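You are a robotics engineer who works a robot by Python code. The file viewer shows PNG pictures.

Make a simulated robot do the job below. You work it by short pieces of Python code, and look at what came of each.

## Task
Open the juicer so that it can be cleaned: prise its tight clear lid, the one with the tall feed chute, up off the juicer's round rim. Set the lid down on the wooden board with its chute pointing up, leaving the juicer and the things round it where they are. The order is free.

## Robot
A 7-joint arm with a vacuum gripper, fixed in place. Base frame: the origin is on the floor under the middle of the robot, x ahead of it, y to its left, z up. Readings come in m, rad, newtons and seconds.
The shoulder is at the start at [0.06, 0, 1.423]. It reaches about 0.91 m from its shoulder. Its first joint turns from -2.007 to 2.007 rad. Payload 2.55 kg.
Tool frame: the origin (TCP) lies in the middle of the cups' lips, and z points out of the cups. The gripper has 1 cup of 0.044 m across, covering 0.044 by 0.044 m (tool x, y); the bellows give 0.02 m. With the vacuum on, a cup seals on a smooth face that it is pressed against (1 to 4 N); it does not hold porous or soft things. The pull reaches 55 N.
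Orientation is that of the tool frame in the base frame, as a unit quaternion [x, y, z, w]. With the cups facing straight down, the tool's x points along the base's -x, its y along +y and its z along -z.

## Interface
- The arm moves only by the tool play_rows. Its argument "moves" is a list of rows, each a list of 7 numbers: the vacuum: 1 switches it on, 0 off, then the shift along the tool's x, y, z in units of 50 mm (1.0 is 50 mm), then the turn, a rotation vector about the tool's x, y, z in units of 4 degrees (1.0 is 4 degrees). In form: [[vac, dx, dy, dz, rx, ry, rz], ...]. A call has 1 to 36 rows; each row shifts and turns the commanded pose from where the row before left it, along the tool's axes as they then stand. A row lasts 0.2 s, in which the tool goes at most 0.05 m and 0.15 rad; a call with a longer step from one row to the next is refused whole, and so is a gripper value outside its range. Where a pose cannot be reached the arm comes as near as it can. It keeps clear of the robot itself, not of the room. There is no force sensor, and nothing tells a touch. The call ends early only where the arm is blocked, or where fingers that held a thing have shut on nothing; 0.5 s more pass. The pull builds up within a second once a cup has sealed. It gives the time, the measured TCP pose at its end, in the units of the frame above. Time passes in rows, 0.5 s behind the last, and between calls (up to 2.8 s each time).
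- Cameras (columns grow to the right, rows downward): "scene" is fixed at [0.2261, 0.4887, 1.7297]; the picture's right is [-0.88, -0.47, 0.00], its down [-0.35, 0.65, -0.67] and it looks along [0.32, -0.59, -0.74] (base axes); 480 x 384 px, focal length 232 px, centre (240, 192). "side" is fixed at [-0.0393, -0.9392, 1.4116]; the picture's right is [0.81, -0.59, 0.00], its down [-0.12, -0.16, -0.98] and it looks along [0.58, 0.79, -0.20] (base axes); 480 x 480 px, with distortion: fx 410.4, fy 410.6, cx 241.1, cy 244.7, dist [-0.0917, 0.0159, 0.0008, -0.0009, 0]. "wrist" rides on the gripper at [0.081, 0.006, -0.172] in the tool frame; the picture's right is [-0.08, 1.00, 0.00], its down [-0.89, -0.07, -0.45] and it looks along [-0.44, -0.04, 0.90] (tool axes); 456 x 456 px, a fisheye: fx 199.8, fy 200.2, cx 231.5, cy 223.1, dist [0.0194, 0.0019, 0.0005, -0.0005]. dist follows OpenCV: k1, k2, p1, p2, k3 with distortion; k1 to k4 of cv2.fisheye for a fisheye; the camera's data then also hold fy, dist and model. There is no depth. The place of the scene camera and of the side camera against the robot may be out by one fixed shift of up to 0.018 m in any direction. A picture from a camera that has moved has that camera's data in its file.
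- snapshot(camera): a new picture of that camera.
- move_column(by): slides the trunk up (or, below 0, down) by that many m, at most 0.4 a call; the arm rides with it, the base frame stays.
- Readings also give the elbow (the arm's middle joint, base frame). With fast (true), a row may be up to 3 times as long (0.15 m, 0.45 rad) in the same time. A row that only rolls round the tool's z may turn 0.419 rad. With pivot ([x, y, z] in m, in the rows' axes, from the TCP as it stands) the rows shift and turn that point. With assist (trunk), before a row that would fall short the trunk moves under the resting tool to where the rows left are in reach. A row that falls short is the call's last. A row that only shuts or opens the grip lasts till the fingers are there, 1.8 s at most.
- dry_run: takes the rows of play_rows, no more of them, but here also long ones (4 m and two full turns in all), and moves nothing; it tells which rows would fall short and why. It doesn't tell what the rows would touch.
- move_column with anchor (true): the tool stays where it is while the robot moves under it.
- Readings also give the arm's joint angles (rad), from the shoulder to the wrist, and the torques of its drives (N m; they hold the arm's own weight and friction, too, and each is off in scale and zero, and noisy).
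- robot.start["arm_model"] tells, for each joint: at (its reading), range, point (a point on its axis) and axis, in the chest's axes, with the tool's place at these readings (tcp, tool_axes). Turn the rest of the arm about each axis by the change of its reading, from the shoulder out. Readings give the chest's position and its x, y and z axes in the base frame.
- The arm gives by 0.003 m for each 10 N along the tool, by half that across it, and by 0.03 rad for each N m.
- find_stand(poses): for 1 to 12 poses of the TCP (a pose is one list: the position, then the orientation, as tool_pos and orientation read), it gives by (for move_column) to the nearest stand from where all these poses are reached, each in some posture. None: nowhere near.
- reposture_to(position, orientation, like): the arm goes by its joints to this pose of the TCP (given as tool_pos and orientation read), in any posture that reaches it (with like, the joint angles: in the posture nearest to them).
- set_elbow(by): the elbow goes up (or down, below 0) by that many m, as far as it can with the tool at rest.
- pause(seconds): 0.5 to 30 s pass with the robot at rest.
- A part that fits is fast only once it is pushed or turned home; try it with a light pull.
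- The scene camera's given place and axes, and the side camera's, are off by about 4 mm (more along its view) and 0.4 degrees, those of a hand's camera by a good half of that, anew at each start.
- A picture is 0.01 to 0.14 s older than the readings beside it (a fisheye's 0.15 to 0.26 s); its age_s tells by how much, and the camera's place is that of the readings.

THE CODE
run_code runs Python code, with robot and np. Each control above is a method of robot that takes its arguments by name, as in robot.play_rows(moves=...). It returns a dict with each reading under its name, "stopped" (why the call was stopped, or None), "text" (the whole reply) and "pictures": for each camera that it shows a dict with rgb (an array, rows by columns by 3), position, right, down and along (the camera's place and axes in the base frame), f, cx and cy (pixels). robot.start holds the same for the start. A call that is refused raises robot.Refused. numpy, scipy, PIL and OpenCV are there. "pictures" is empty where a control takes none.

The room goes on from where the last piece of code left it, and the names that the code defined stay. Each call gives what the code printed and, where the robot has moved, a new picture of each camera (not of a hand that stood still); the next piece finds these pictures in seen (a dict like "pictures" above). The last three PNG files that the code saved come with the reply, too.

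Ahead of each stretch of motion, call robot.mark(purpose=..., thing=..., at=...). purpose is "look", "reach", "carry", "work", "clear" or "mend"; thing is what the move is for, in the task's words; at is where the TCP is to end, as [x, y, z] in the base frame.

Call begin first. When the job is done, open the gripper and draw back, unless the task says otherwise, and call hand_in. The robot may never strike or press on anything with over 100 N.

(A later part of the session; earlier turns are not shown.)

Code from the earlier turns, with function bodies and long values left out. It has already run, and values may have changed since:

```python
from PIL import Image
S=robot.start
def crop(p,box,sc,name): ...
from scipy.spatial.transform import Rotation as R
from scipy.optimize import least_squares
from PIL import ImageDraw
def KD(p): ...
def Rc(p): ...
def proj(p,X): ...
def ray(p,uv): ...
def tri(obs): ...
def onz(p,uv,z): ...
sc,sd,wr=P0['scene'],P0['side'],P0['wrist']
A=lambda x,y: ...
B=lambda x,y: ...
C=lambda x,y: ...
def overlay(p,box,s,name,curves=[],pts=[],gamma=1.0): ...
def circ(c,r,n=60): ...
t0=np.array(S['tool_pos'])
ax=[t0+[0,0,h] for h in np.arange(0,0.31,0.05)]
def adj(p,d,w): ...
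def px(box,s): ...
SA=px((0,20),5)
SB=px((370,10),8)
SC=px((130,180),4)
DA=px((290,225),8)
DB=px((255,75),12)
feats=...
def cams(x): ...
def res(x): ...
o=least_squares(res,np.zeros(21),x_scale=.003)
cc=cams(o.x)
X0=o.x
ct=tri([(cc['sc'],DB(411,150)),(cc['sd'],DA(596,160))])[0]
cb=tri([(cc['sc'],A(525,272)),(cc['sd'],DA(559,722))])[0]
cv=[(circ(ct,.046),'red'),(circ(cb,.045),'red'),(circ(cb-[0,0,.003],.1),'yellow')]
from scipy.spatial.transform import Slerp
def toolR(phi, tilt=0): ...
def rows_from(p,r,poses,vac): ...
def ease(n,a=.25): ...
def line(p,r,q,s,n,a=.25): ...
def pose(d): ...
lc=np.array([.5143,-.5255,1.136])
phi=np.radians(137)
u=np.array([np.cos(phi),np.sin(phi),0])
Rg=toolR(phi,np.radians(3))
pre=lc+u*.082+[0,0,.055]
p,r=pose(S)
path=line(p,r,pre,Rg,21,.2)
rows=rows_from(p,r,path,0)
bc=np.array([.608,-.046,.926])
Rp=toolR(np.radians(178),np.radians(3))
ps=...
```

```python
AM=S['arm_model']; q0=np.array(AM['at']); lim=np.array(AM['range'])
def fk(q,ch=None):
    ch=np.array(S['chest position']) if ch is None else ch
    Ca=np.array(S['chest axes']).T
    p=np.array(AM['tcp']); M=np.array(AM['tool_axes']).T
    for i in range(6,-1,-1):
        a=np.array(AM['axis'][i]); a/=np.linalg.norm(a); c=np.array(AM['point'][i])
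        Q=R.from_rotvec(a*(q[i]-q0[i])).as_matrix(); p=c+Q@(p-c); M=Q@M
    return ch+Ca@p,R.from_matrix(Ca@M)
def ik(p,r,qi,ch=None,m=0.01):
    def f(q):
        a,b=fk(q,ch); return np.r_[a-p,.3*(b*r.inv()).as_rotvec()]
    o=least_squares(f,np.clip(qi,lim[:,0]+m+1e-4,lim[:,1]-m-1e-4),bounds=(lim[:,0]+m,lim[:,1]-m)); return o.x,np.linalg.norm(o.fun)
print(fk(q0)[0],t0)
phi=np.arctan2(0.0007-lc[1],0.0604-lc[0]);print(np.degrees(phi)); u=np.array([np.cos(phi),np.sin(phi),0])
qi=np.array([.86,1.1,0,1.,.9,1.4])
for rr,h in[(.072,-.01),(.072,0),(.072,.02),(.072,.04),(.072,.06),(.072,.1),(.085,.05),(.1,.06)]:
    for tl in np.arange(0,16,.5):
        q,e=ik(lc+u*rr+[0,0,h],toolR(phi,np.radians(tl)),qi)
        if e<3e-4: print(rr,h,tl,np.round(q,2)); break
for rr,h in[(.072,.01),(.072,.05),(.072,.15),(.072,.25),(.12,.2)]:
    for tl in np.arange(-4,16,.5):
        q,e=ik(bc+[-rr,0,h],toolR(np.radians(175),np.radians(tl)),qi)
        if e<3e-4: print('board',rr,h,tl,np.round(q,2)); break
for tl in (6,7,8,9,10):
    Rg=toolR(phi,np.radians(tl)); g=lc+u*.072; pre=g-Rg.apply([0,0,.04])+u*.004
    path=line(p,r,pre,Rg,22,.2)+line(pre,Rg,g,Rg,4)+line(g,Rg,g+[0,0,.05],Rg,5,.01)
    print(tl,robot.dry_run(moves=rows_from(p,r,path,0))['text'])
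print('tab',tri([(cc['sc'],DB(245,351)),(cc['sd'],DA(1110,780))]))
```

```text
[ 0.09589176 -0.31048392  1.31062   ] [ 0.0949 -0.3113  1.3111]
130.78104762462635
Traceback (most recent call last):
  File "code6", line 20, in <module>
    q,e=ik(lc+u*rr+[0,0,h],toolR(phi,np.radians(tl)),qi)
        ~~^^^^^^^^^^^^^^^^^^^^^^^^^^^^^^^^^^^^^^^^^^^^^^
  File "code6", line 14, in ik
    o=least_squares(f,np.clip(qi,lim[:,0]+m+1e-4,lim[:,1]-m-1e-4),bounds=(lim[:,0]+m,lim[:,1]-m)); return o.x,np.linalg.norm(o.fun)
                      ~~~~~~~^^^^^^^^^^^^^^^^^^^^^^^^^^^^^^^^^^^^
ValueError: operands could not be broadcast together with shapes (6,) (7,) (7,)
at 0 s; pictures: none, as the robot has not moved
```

```python
qi=np.array([.86,1.1,0,1.,0,.9,1.4])
for rr,h in[(.072,-.01),(.072,0),(.072,.02),(.072,.04),(.072,.06),(.072,.1),(.085,.05),(.1,.06)]:
    for tl in np.arange(0,16,.5):
        q,e=ik(lc+u*rr+[0,0,h],toolR(phi,np.radians(tl)),qi)
        if e<3e-4: print(rr,h,tl,np.round(q,2)); break
for rr,h in[(.072,.01),(.072,.05),(.072,.15),(.072,.25),(.12,.2)]:
    for tl in np.arange(-4,16,.5):
        q,e=ik(bc+[-rr,0,h],toolR(np.radians(175),np.radians(tl)),qi)
        if e<3e-4: print('board',rr,h,tl,np.round(q,2)); break
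for tl in (6,7,8,9,10):
    Rg=toolR(phi,np.radians(tl)); g=lc+u*.072; pre=g-Rg.apply([0,0,.04])+u*.004
    path=line(p,r,pre,Rg,22,.2)+line(pre,Rg,g,Rg,4)+line(g,Rg,g+[0,0,.05],Rg,5,.01)
    print(tl,robot.dry_run(moves=rows_from(p,r,path,0))['text'])
print('tab',tri([(cc['sc'],DB(245,351)),(cc['sd'],DA(1110,780))]))
```

```text
0.072 -0.01 6.0 [ 0.86  1.25 -0.22  1.06 -0.    0.95  1.57]
0.072 0 6.5 [ 0.86  1.15 -0.08  1.   -0.    0.95  1.57]
0.072 0.02 7.5 [ 0.86  1.09 -0.06  1.04 -0.    0.95  1.57]
0.072 0.04 8.5 [ 0.86  1.02 -0.01  1.04 -0.    0.95  1.57]
0.072 0.06 9.5 [ 0.86  1.09 -0.25  1.2  -0.    0.94  1.57]
0.072 0.1 12.0 [ 0.86  0.98 -0.22  1.24 -0.    0.94  1.57]
0.085 0.05 7.5 [ 0.86  1.   -0.07  1.14 -0.    0.95  1.57]
0.1 0.06 7.0 [ 0.86  0.9  -0.01  1.18 -0.    0.94  1.57]
board 0.072 0.01 -4.0 [ 0.1   1.21  0.23  1.17 -0.    0.6   1.56]
board 0.072 0.05 -4.0 [ 0.1   1.09  0.24  1.26 -0.    0.62  1.56]
board 0.072 0.15 -4.0 [ 0.1   0.86  0.18  1.43 -0.    0.74  1.56]
board 0.072 0.25 -4.0 [ 0.1   0.73  0.01  1.56 -0.    0.91  1.56]
board 0.12 0.2 -4.0 [ 0.11  0.61  0.24  1.65 -0.    0.72  1.55]
6 would fall short: row 20, 21, 30, 31 (row 20: joint 6 at its end (1 is at the shoulder); short by 0.005 m and 0.017 rad; no clear posture reaches the last pose from here; it does with the tool turned by [-0.017, -0.262, 0.017] rad about the base axes; with assist the robot looks for a place from which the rows are in reach)
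7 would fall short: row 29, 31 (row 29: joint 6 at its end (1 is at the shoulder); short by 0.004 m and 0.0 rad; no clear posture reaches the last pose from here; it does with the tool turned by [-0.017, -0.262, 0.017] rad about the base axes; with assist the robot looks for a place from which the rows are in reach)
8 would fall short: row 31 (row 31: joint 6 at its end (1 is at the shoulder); short by 0.005 m and 0.0 rad; no clear posture reaches the last pose from here; it does with the tool turned by [0.175, -0.192, 0.035] rad about the base axes; with assist the robot looks for a place from which the rows are in reach)
9 every row is in reach
10 every row is in reach
tab (array([ 0.59681802, -0.60757902,  1.13265422]), [array([-0.1, -0.2]), array([-0.4,  0.6])])
at 0 s; pictures: scene, wrist, side
```

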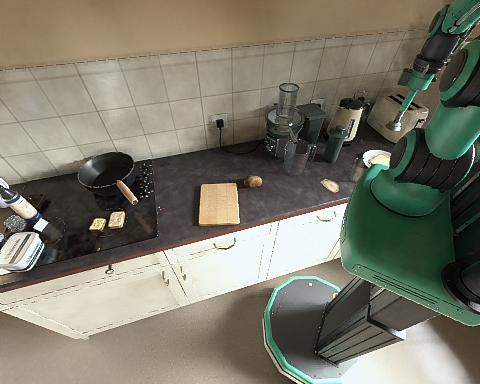

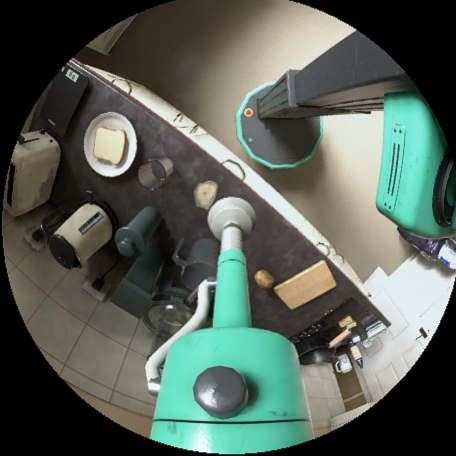

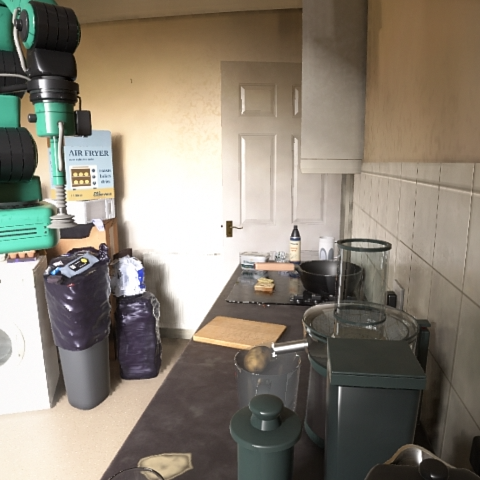

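```python
Rg=toolR(phi,np.radians(8)); g=lc+u*.072; pre=g-Rg.apply([0,0,.035])+u*.002
path=line(p,r,pre,Rg,21,.2)
rows=rows_from(p,r,path,0)
dr=robot.dry_run(moves=rows)['text'];print(dr)
if 'every row' in dr:
    robot.mark(purpose='reach',thing="the juicer's clear lid",at=[float(a) for a in g])
    d1=robot.play_rows(moves=rows); print(d1['text'],pre,Rg.as_quat())
```

```text
every row is in reach
time: 5.3
tool_pos: [0.4601, -0.4648, 1.1692]
orientation: [0.934, 0.349, 0.023, 0.066]
joint angles: [0.857, 1.03, -0.098, 1.162, -0.007, 0.904, 1.573]
joint torques: [-0.05, -19.59, -11.09, -4.41, 0.04, -0.19, 0.08]
elbow: [0.2435, -0.2121, 1.5712]
joints allow a turn about the tool's z of: [1.396, -4.538]
trunk travel left (down, up): [-0.975, 0.015]
chest position: [0.0023, -0.0014, 1.4226]
chest axes: [[1.0, 0.0, -0.0008], [0.0, 1.0, 0.0007], [0.0008, -0.0007, 1.0]] [ 0.46278378 -0.46577795  1.17065938] [0.93505632 0.3475683  0.02430434 0.06538551]
at 5 s; pictures: scene, wrist, side
```

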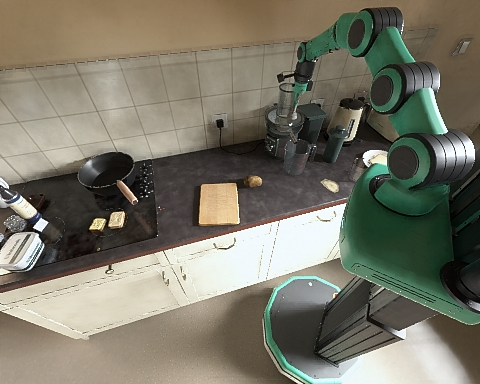

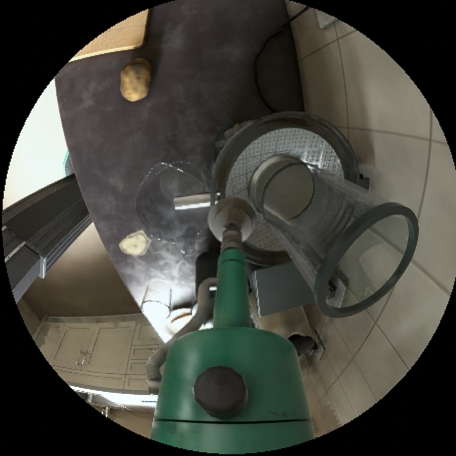

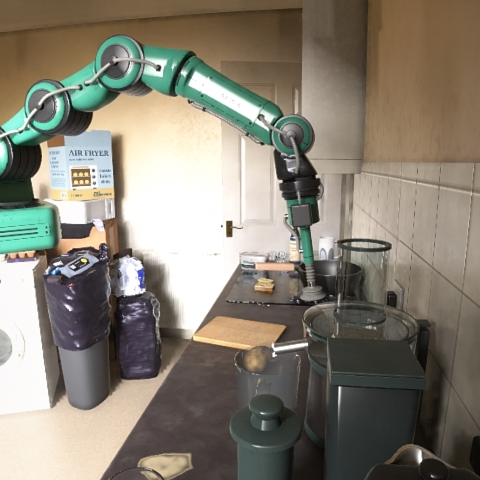

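```python
P1=dict(seen); p1,r1=pose(d1); r0=R.from_quat(S['orientation'])
def wadj(pic,r,x): 
    T=r*r0.inv(); return adj(pic,T.apply(x[15:18]),T.apply(x[18:21]))
w1=wadj(P1['wrist'],r1,X0); sd1=dict(cc['sd'],rgb=P1['side']['rgb']); sc1=dict(cc['sc'],rgb=P1['scene']['rgb'])
cup=lambda p,r:p+r.apply(circ([0,0,0],.022,30))
cv=[(circ(ct,.044),'red'),(circ(cb,.044),'red'),(circ(lc,.097),'yellow'),(cup(p1,r1),'cyan')]
overlay(w1,(190,90,430,330),5,'a.png',cv,gamma=.7)
overlay(sd1,(280,225,430,375),8,'b.png',cv)
overlay(sc1,(255,55,335,145),12,'c.png',cv,gamma=.7)
```

```text
at 5 s; pictures: a.png, b.png, c.png
```

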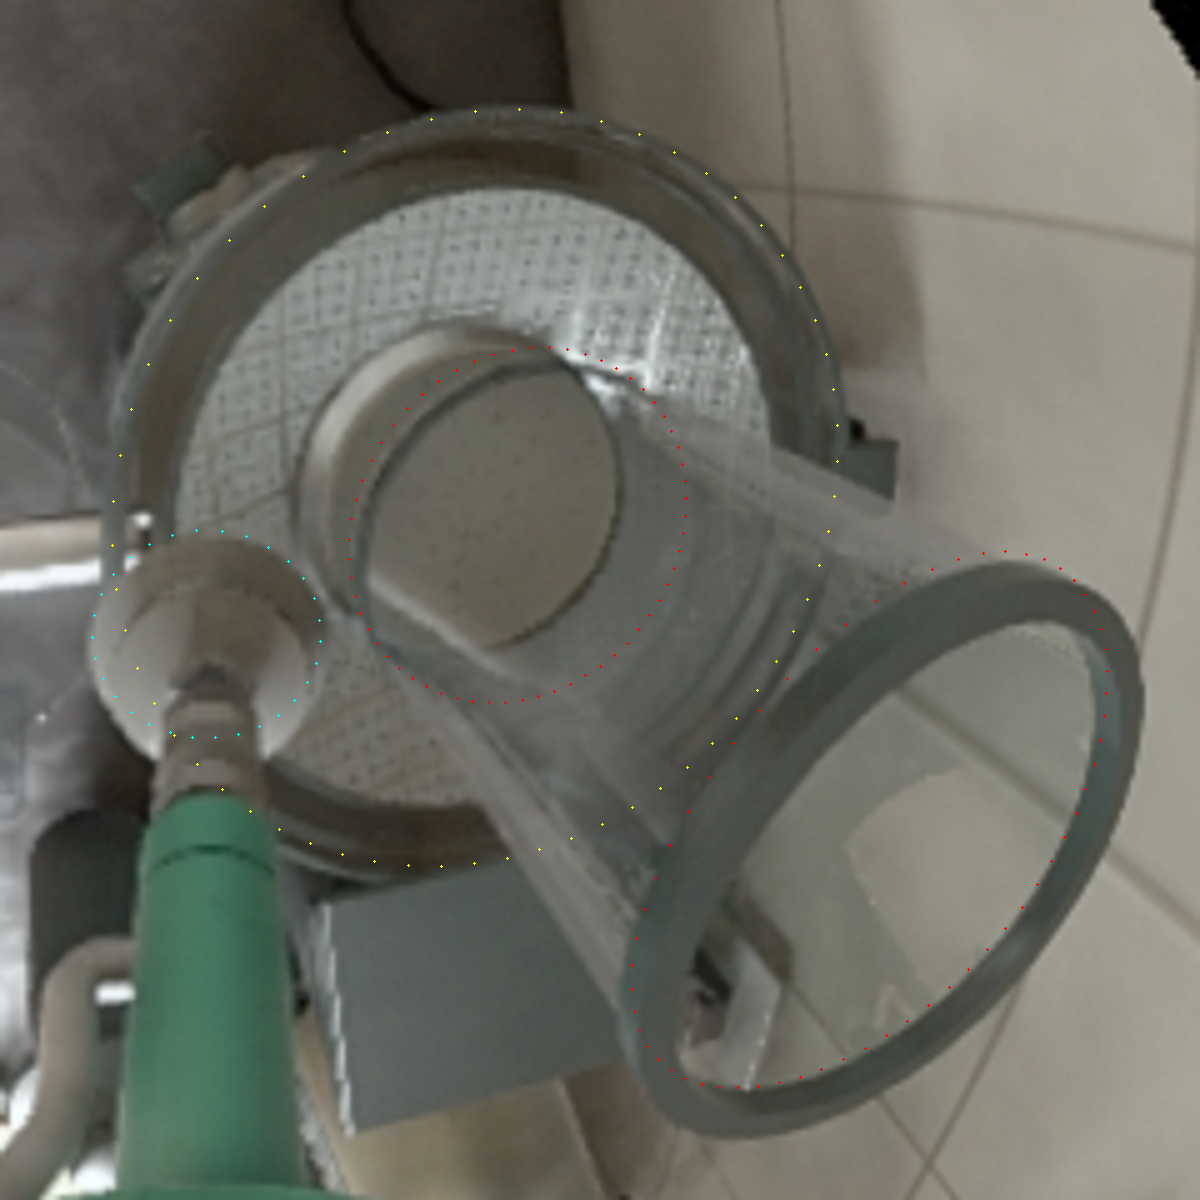

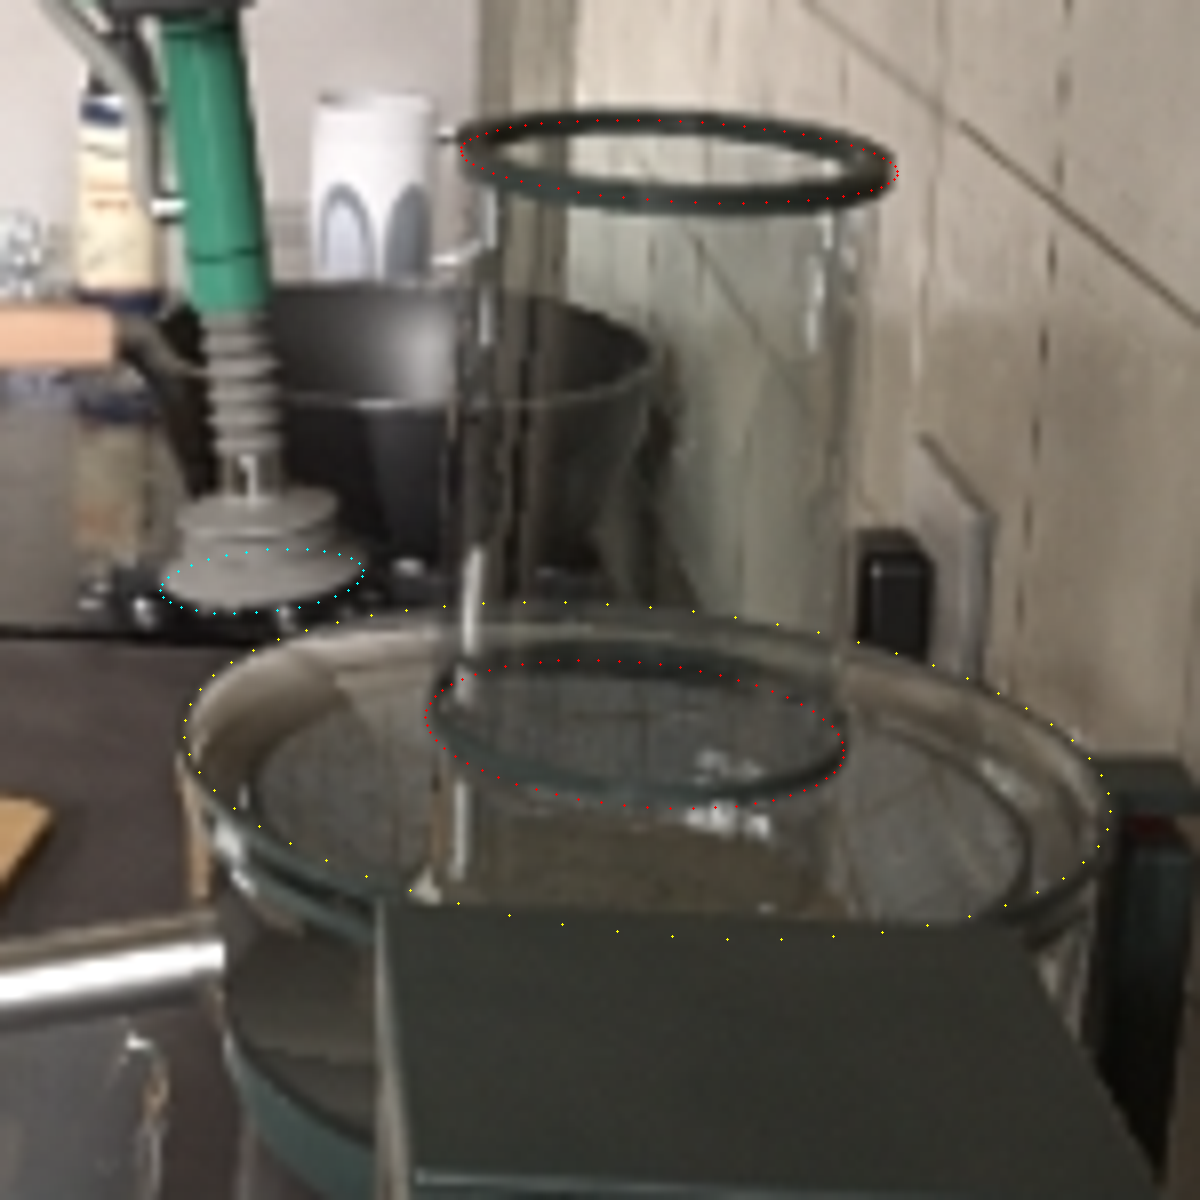

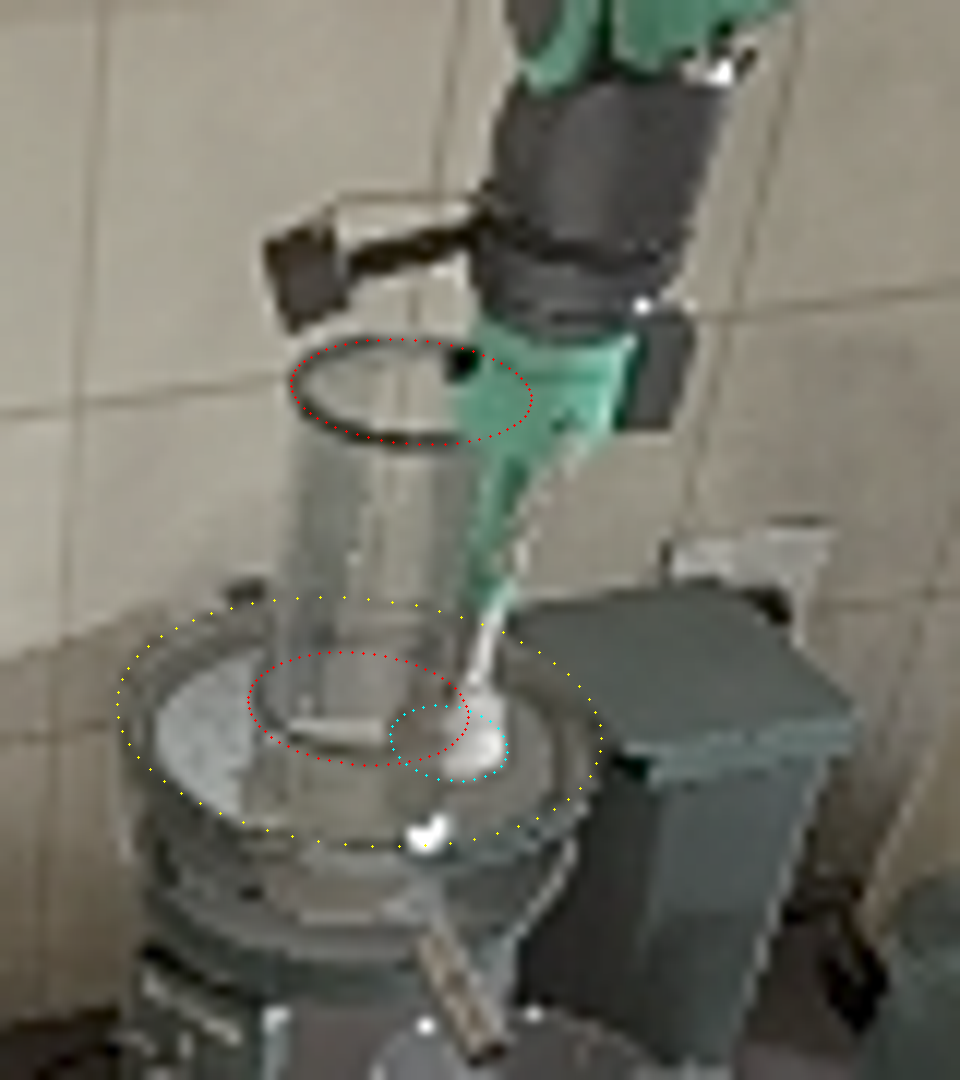

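```python
lc=np.array([.5127,-.5270,1.136]); g=lc+u*.0705
zt=Rg.apply([0,0,1.]); tgt=g+zt*.009
path=line(p1,r1,g-zt*.006,r1,4,.3)+line(g-zt*.006,r1,tgt,r1,4,.01)
path+= [path[-1]]*3
rows=rows_from(p1,r1,path,[0,0,0]+[1]*8)
print(np.round(rows,3)); dr=robot.dry_run(moves=rows)['text'];print(dr)
robot.mark(purpose='reach',thing="the juicer's clear lid",at=[float(a) for a in tgt])
d2=robot.play_rows(moves=rows); print(d2['text'],tgt)
```

```text
[[ 0.    -0.002  0.018  0.084  0.     0.     0.   ]
 [ 0.    -0.005  0.044  0.201  0.     0.     0.   ]
 [ 0.    -0.005  0.044  0.201  0.     0.     0.   ]
 [ 1.    -0.002  0.018  0.084  0.     0.     0.   ]
 [ 1.     0.    -0.     0.075  0.     0.     0.   ]
 [ 1.     0.    -0.     0.075  0.     0.     0.   ]
 [ 1.     0.    -0.     0.075  0.     0.     0.   ]
 [ 1.     0.    -0.     0.075  0.     0.     0.   ]
 [ 1.     0.     0.     0.     0.     0.     0.   ]
 [ 1.     0.     0.     0.     0.     0.     0.   ]
 [ 1.     0.     0.     0.     0.     0.     0.   ]]
every row is in reach
time: 7.6
tool_pos: [0.4702, -0.4762, 1.1373]
orientation: [0.935, 0.349, 0.023, 0.061]
joint angles: [0.862, 1.196, -0.117, 0.981, 0.002, 0.955, 1.564]
joint torques: [3.78, 8.89, 10.37, 6.62, -0.84, 0.18, 0.08]
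elbow: [0.2566, -0.2281, 1.5254]
joints allow a turn about the tool's z of: [1.396, -4.538]
trunk travel left (down, up): [-0.975, 0.015]
chest position: [-0.0021, 0.0021, 1.4233]
chest axes: [[1.0, 0.0, 0.0015], [0.0, 1.0, -0.0025], [-0.0015, 0.0025, 1.0]] [ 0.46746964 -0.47456506  1.12708759]
at 8 s; pictures: scene, wrist, side
```

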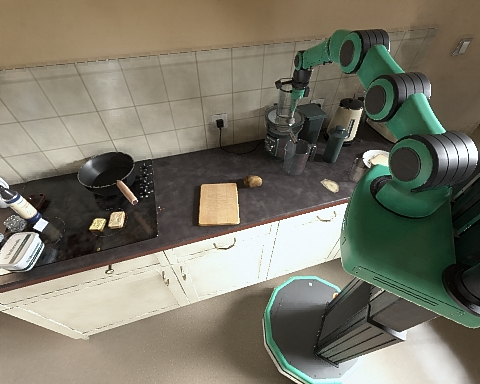

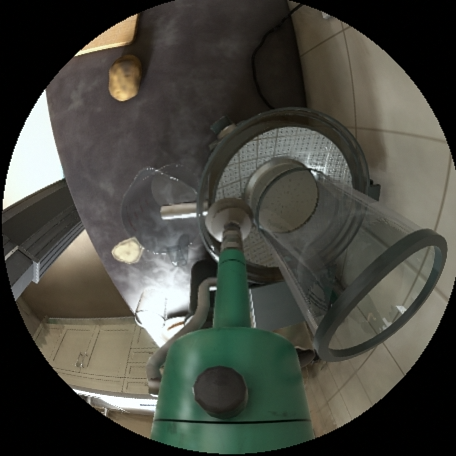

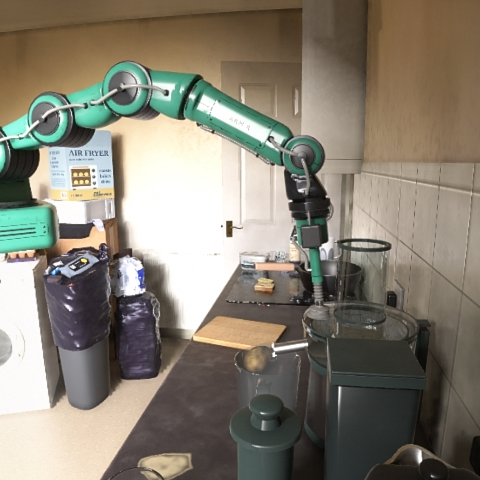

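```python
P2=dict(seen); p2,r2=pose(d2)
def views(d,cv=[],sb=(280,225,430,375),cb_=(255,55,335,145),wb=(180,90,456,370)):
    p_,r_=pose(d); w=wadj(seen['wrist'],r_,X0); a=dict(cc['sd'],rgb=seen['side']['rgb']); b=dict(cc['sc'],rgb=seen['scene']['rgb'])
    c=cv+[(cup(p_,r_),'cyan')]
    overlay(w,wb,1100/(wb[2]-wb[0]),'a.png',c,gamma=.7); overlay(a,sb,1200/(sb[2]-sb[0]),'b.png',c); overlay(b,cb_,960/(cb_[2]-cb_[0]),'c.png',c,gamma=.7)
    return w,a,b
views(d2)
def jac(q):
    p_,r_=fk(q); J=np.zeros((6,7))
    for i in range(7):
        e=np.zeros(7);e[i]=1e-5; a,b=fk(q+e); J[:3,i]=(a-p_)/1e-5; J[3:,i]=(b*r_.inv()).as_rotvec()/1e-5
    return J
def force(d,ref):
    J=jac(np.array(d['joint angles'])); dt=np.array(d['joint torques'])-np.array(ref['joint torques'])
    return np.linalg.lstsq(J[:3].T,dt,rcond=None)[0]
print(force(d2,d1))
```

```text
[  1.46054072 -10.62583204 -48.94545115]
at 8 s; pictures: a.png, b.png, c.png
```

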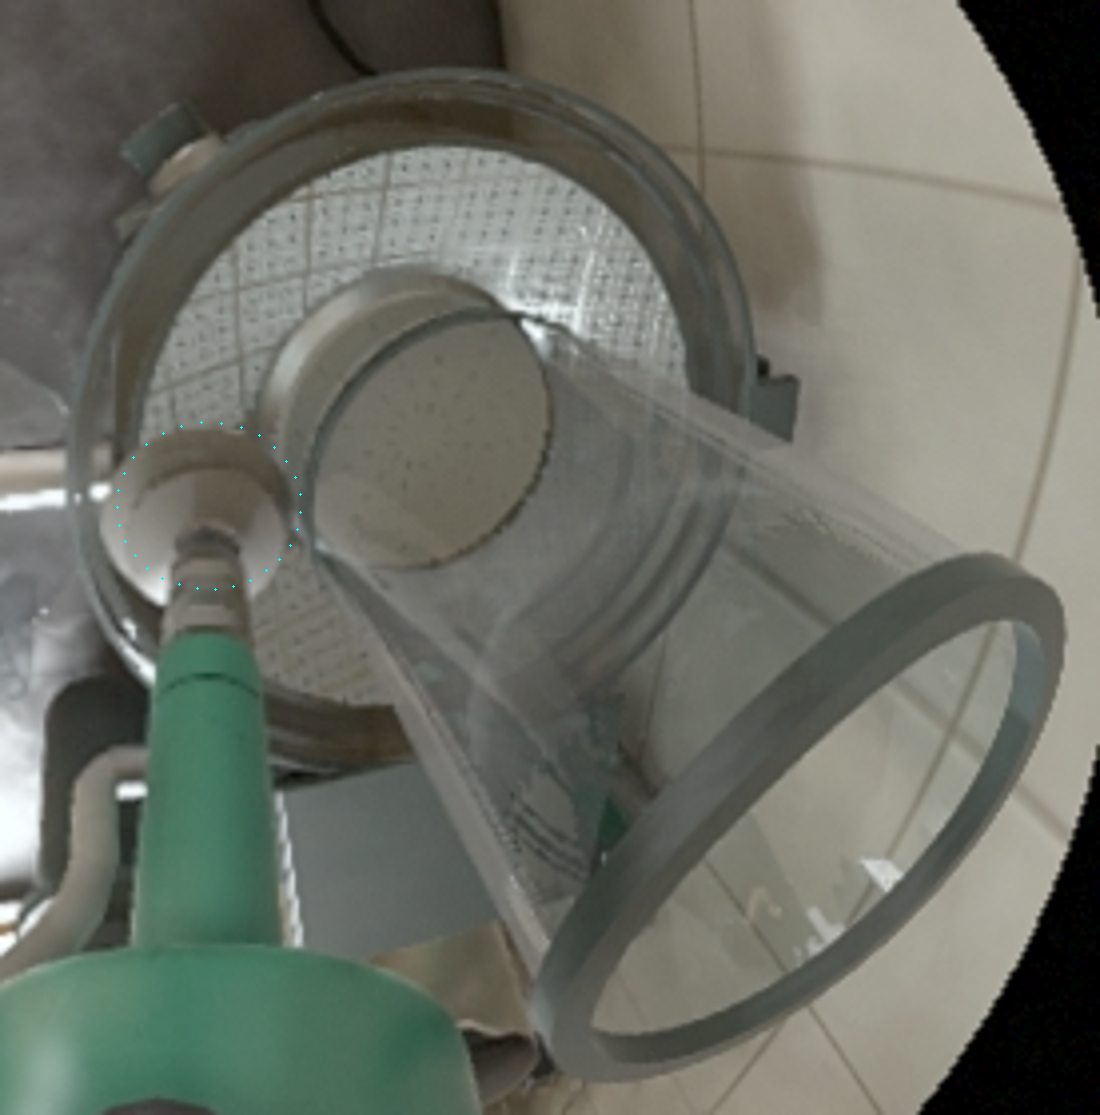

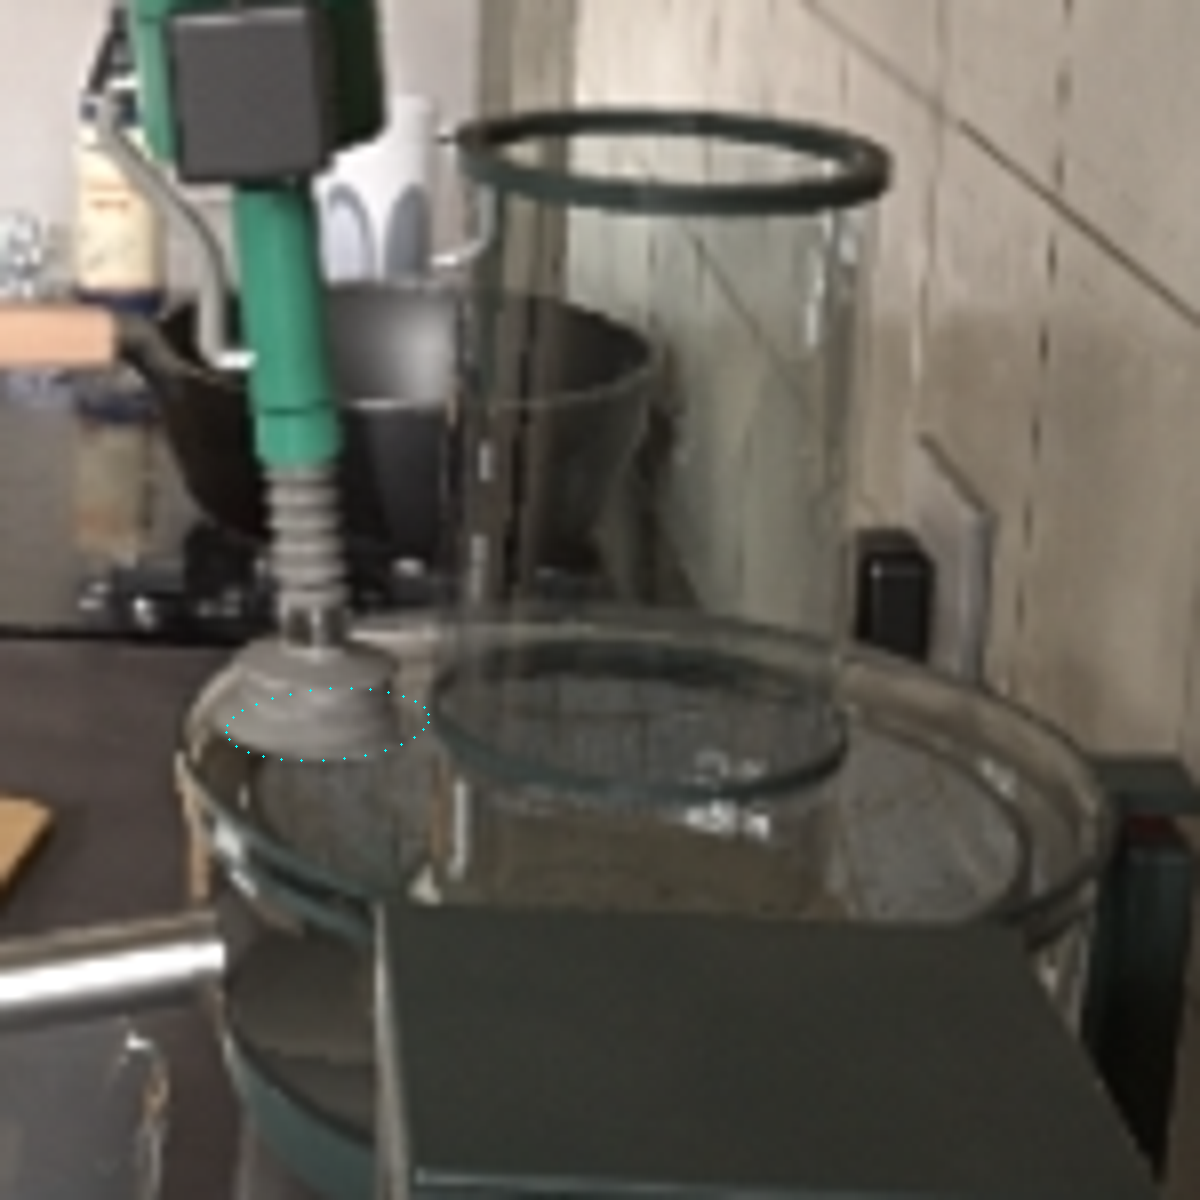

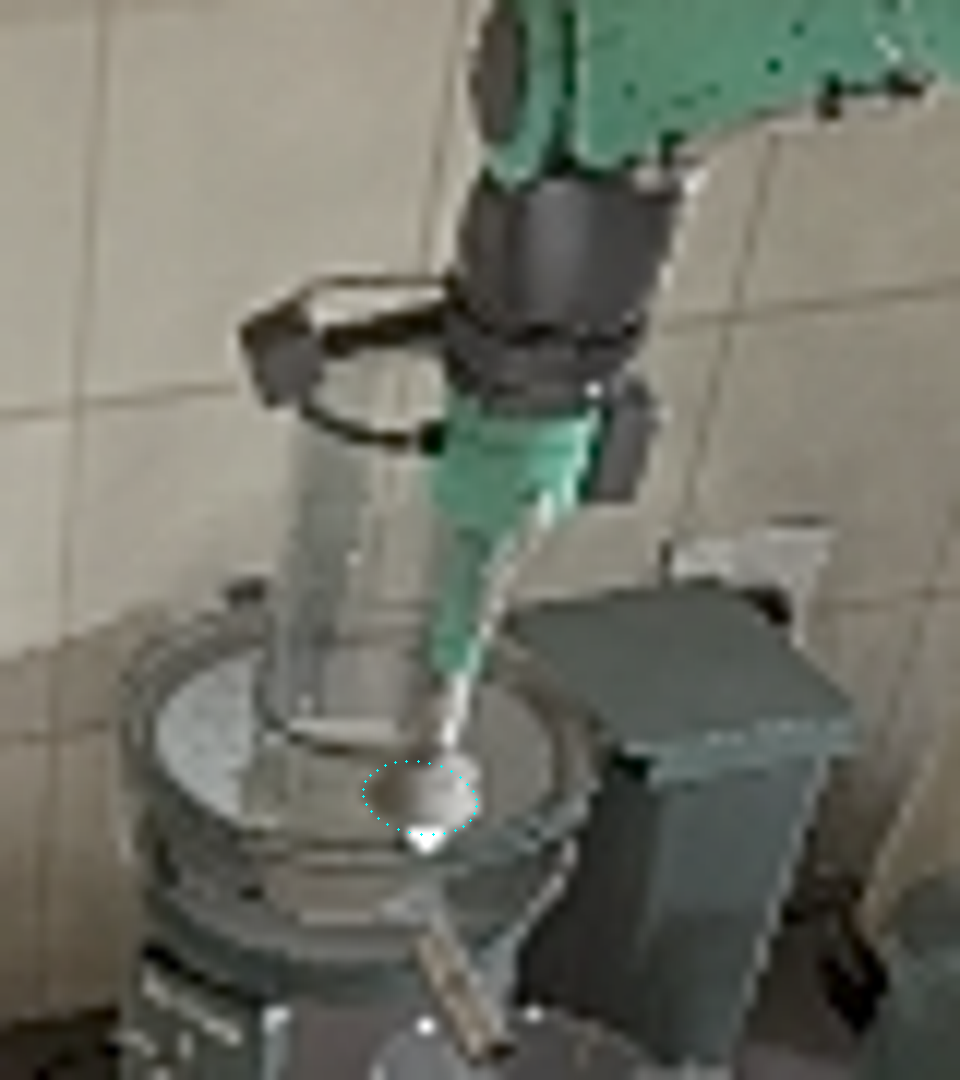

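```python
path=line(p2,r2,p2+[0,0,.019],r2,7,.15)
rows=rows_from(p2,r2,path,1)
print(robot.dry_run(moves=rows)['text'])
robot.mark(purpose='work',thing="prise the clear lid up off the juicer's rim",at=[float(a) for a in tgt+[0,0,.019]])
d3=robot.play_rows(moves=rows); print(d3['text']); print(force(d3,d1))
views(d3,[(circ(ct,.044),'red'),(circ(cb,.044),'red')]);P3=dict(seen)
```

```text
every row is in reach
time: 9.1
tool_pos: [0.4685, -0.4757, 1.1379]
orientation: [0.936, 0.346, 0.022, 0.06]
joint angles: [0.862, 1.155, -0.103, 1.028, 0.0, 0.932, 1.573]
joint torques: [2.98, -6.07, -0.04, 1.77, -0.92, 1.14, -0.14]
elbow: [0.2546, -0.2252, 1.5318]
joints allow a turn about the tool's z of: [1.396, -4.538]
trunk travel left (down, up): [-0.975, 0.015]
chest position: [0.0009, -0.0009, 1.4228]
chest axes: [[1.0, -0.0002, -0.0007], [0.0002, 1.0, 0.0001], [0.0007, -0.0001, 1.0]]
[ -3.61355375  -3.1401003  -21.64209049]
at 9 s; pictures: scene, wrist, side, a.png, b.png, c.png
```

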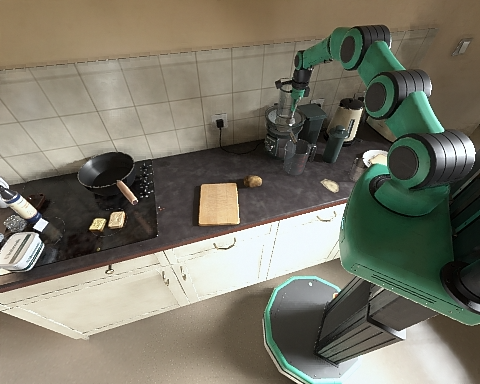

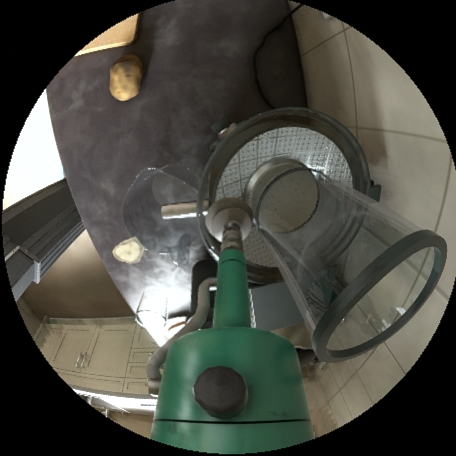

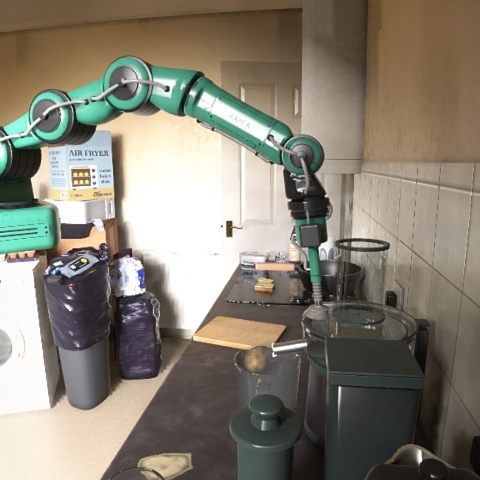

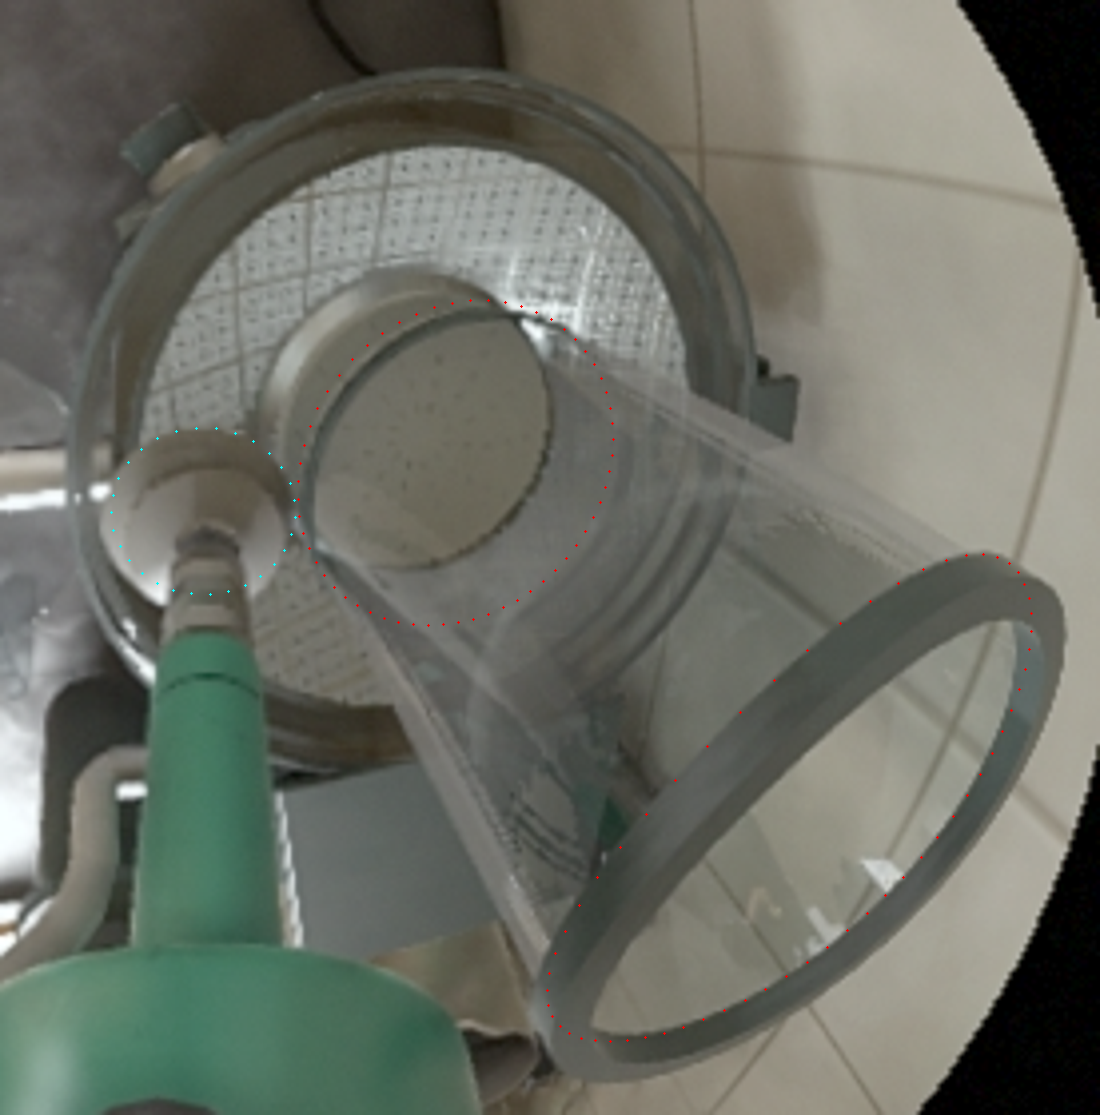

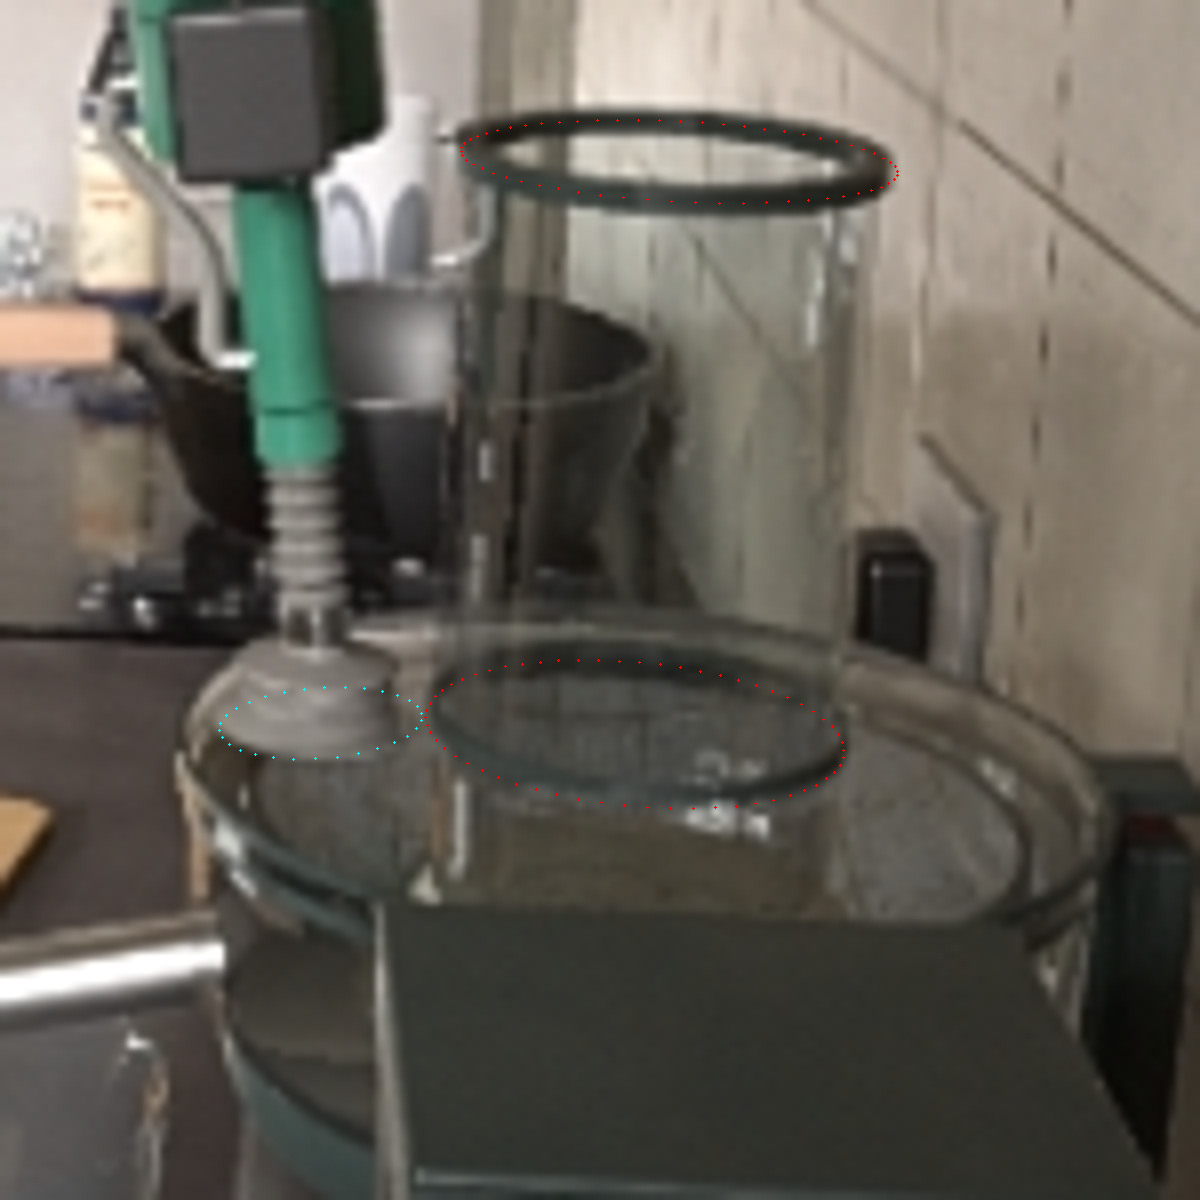

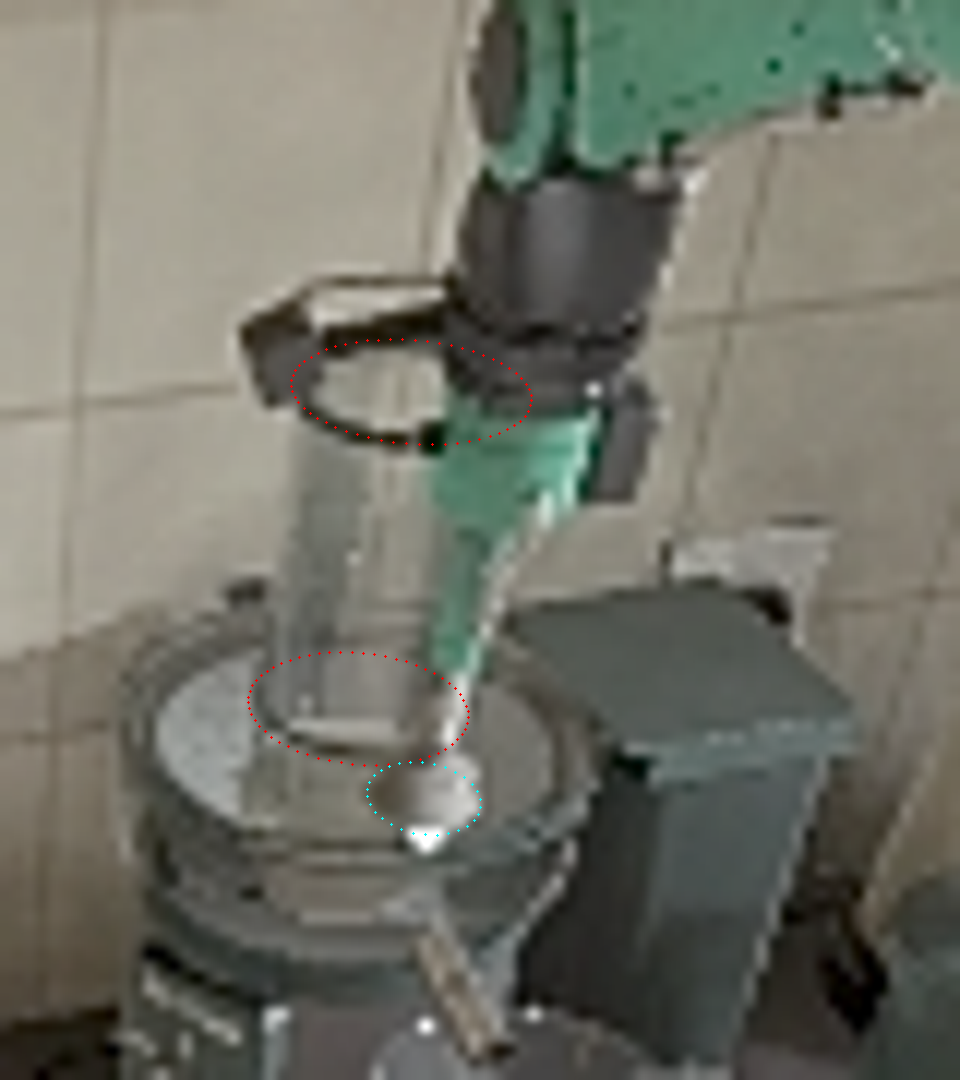

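```python
s=robot.snapshot(camera='side'); print(s['text']); print(s.keys())
if 'joint torques' in s: print(force(s,d1))
P3=dict(seen)
print(seen['wrist']['position'],P2['wrist']['position'])
for d,P in((d1,P1),(d2,P2),(d3,P3)):
    a,b=pose(d); print(b.inv().apply(P['wrist']['position']-a), fk(np.array(d['joint angles']))[0])
views(d3,[(circ(ct,.044),'red'),(circ(cb,.044),'red')]);
```

```text
taken
dict_keys(['stopped', 'text', 'taken', 'pictures'])
[ 0.5201 -0.4111  1.3092] [ 0.5208 -0.4107  1.3086]
[ 0.08202084  0.00680309 -0.17340173] [ 0.46051837 -0.46305358  1.17107551]
[ 0.08121681  0.00609496 -0.17193307] [ 0.4720109  -0.47816117  1.1348435 ]
[ 0.08115362  0.00647382 -0.17190576] [ 0.46824201 -0.47445277  1.13916096]
at 9 s; pictures: a.png, b.png, c.png
```

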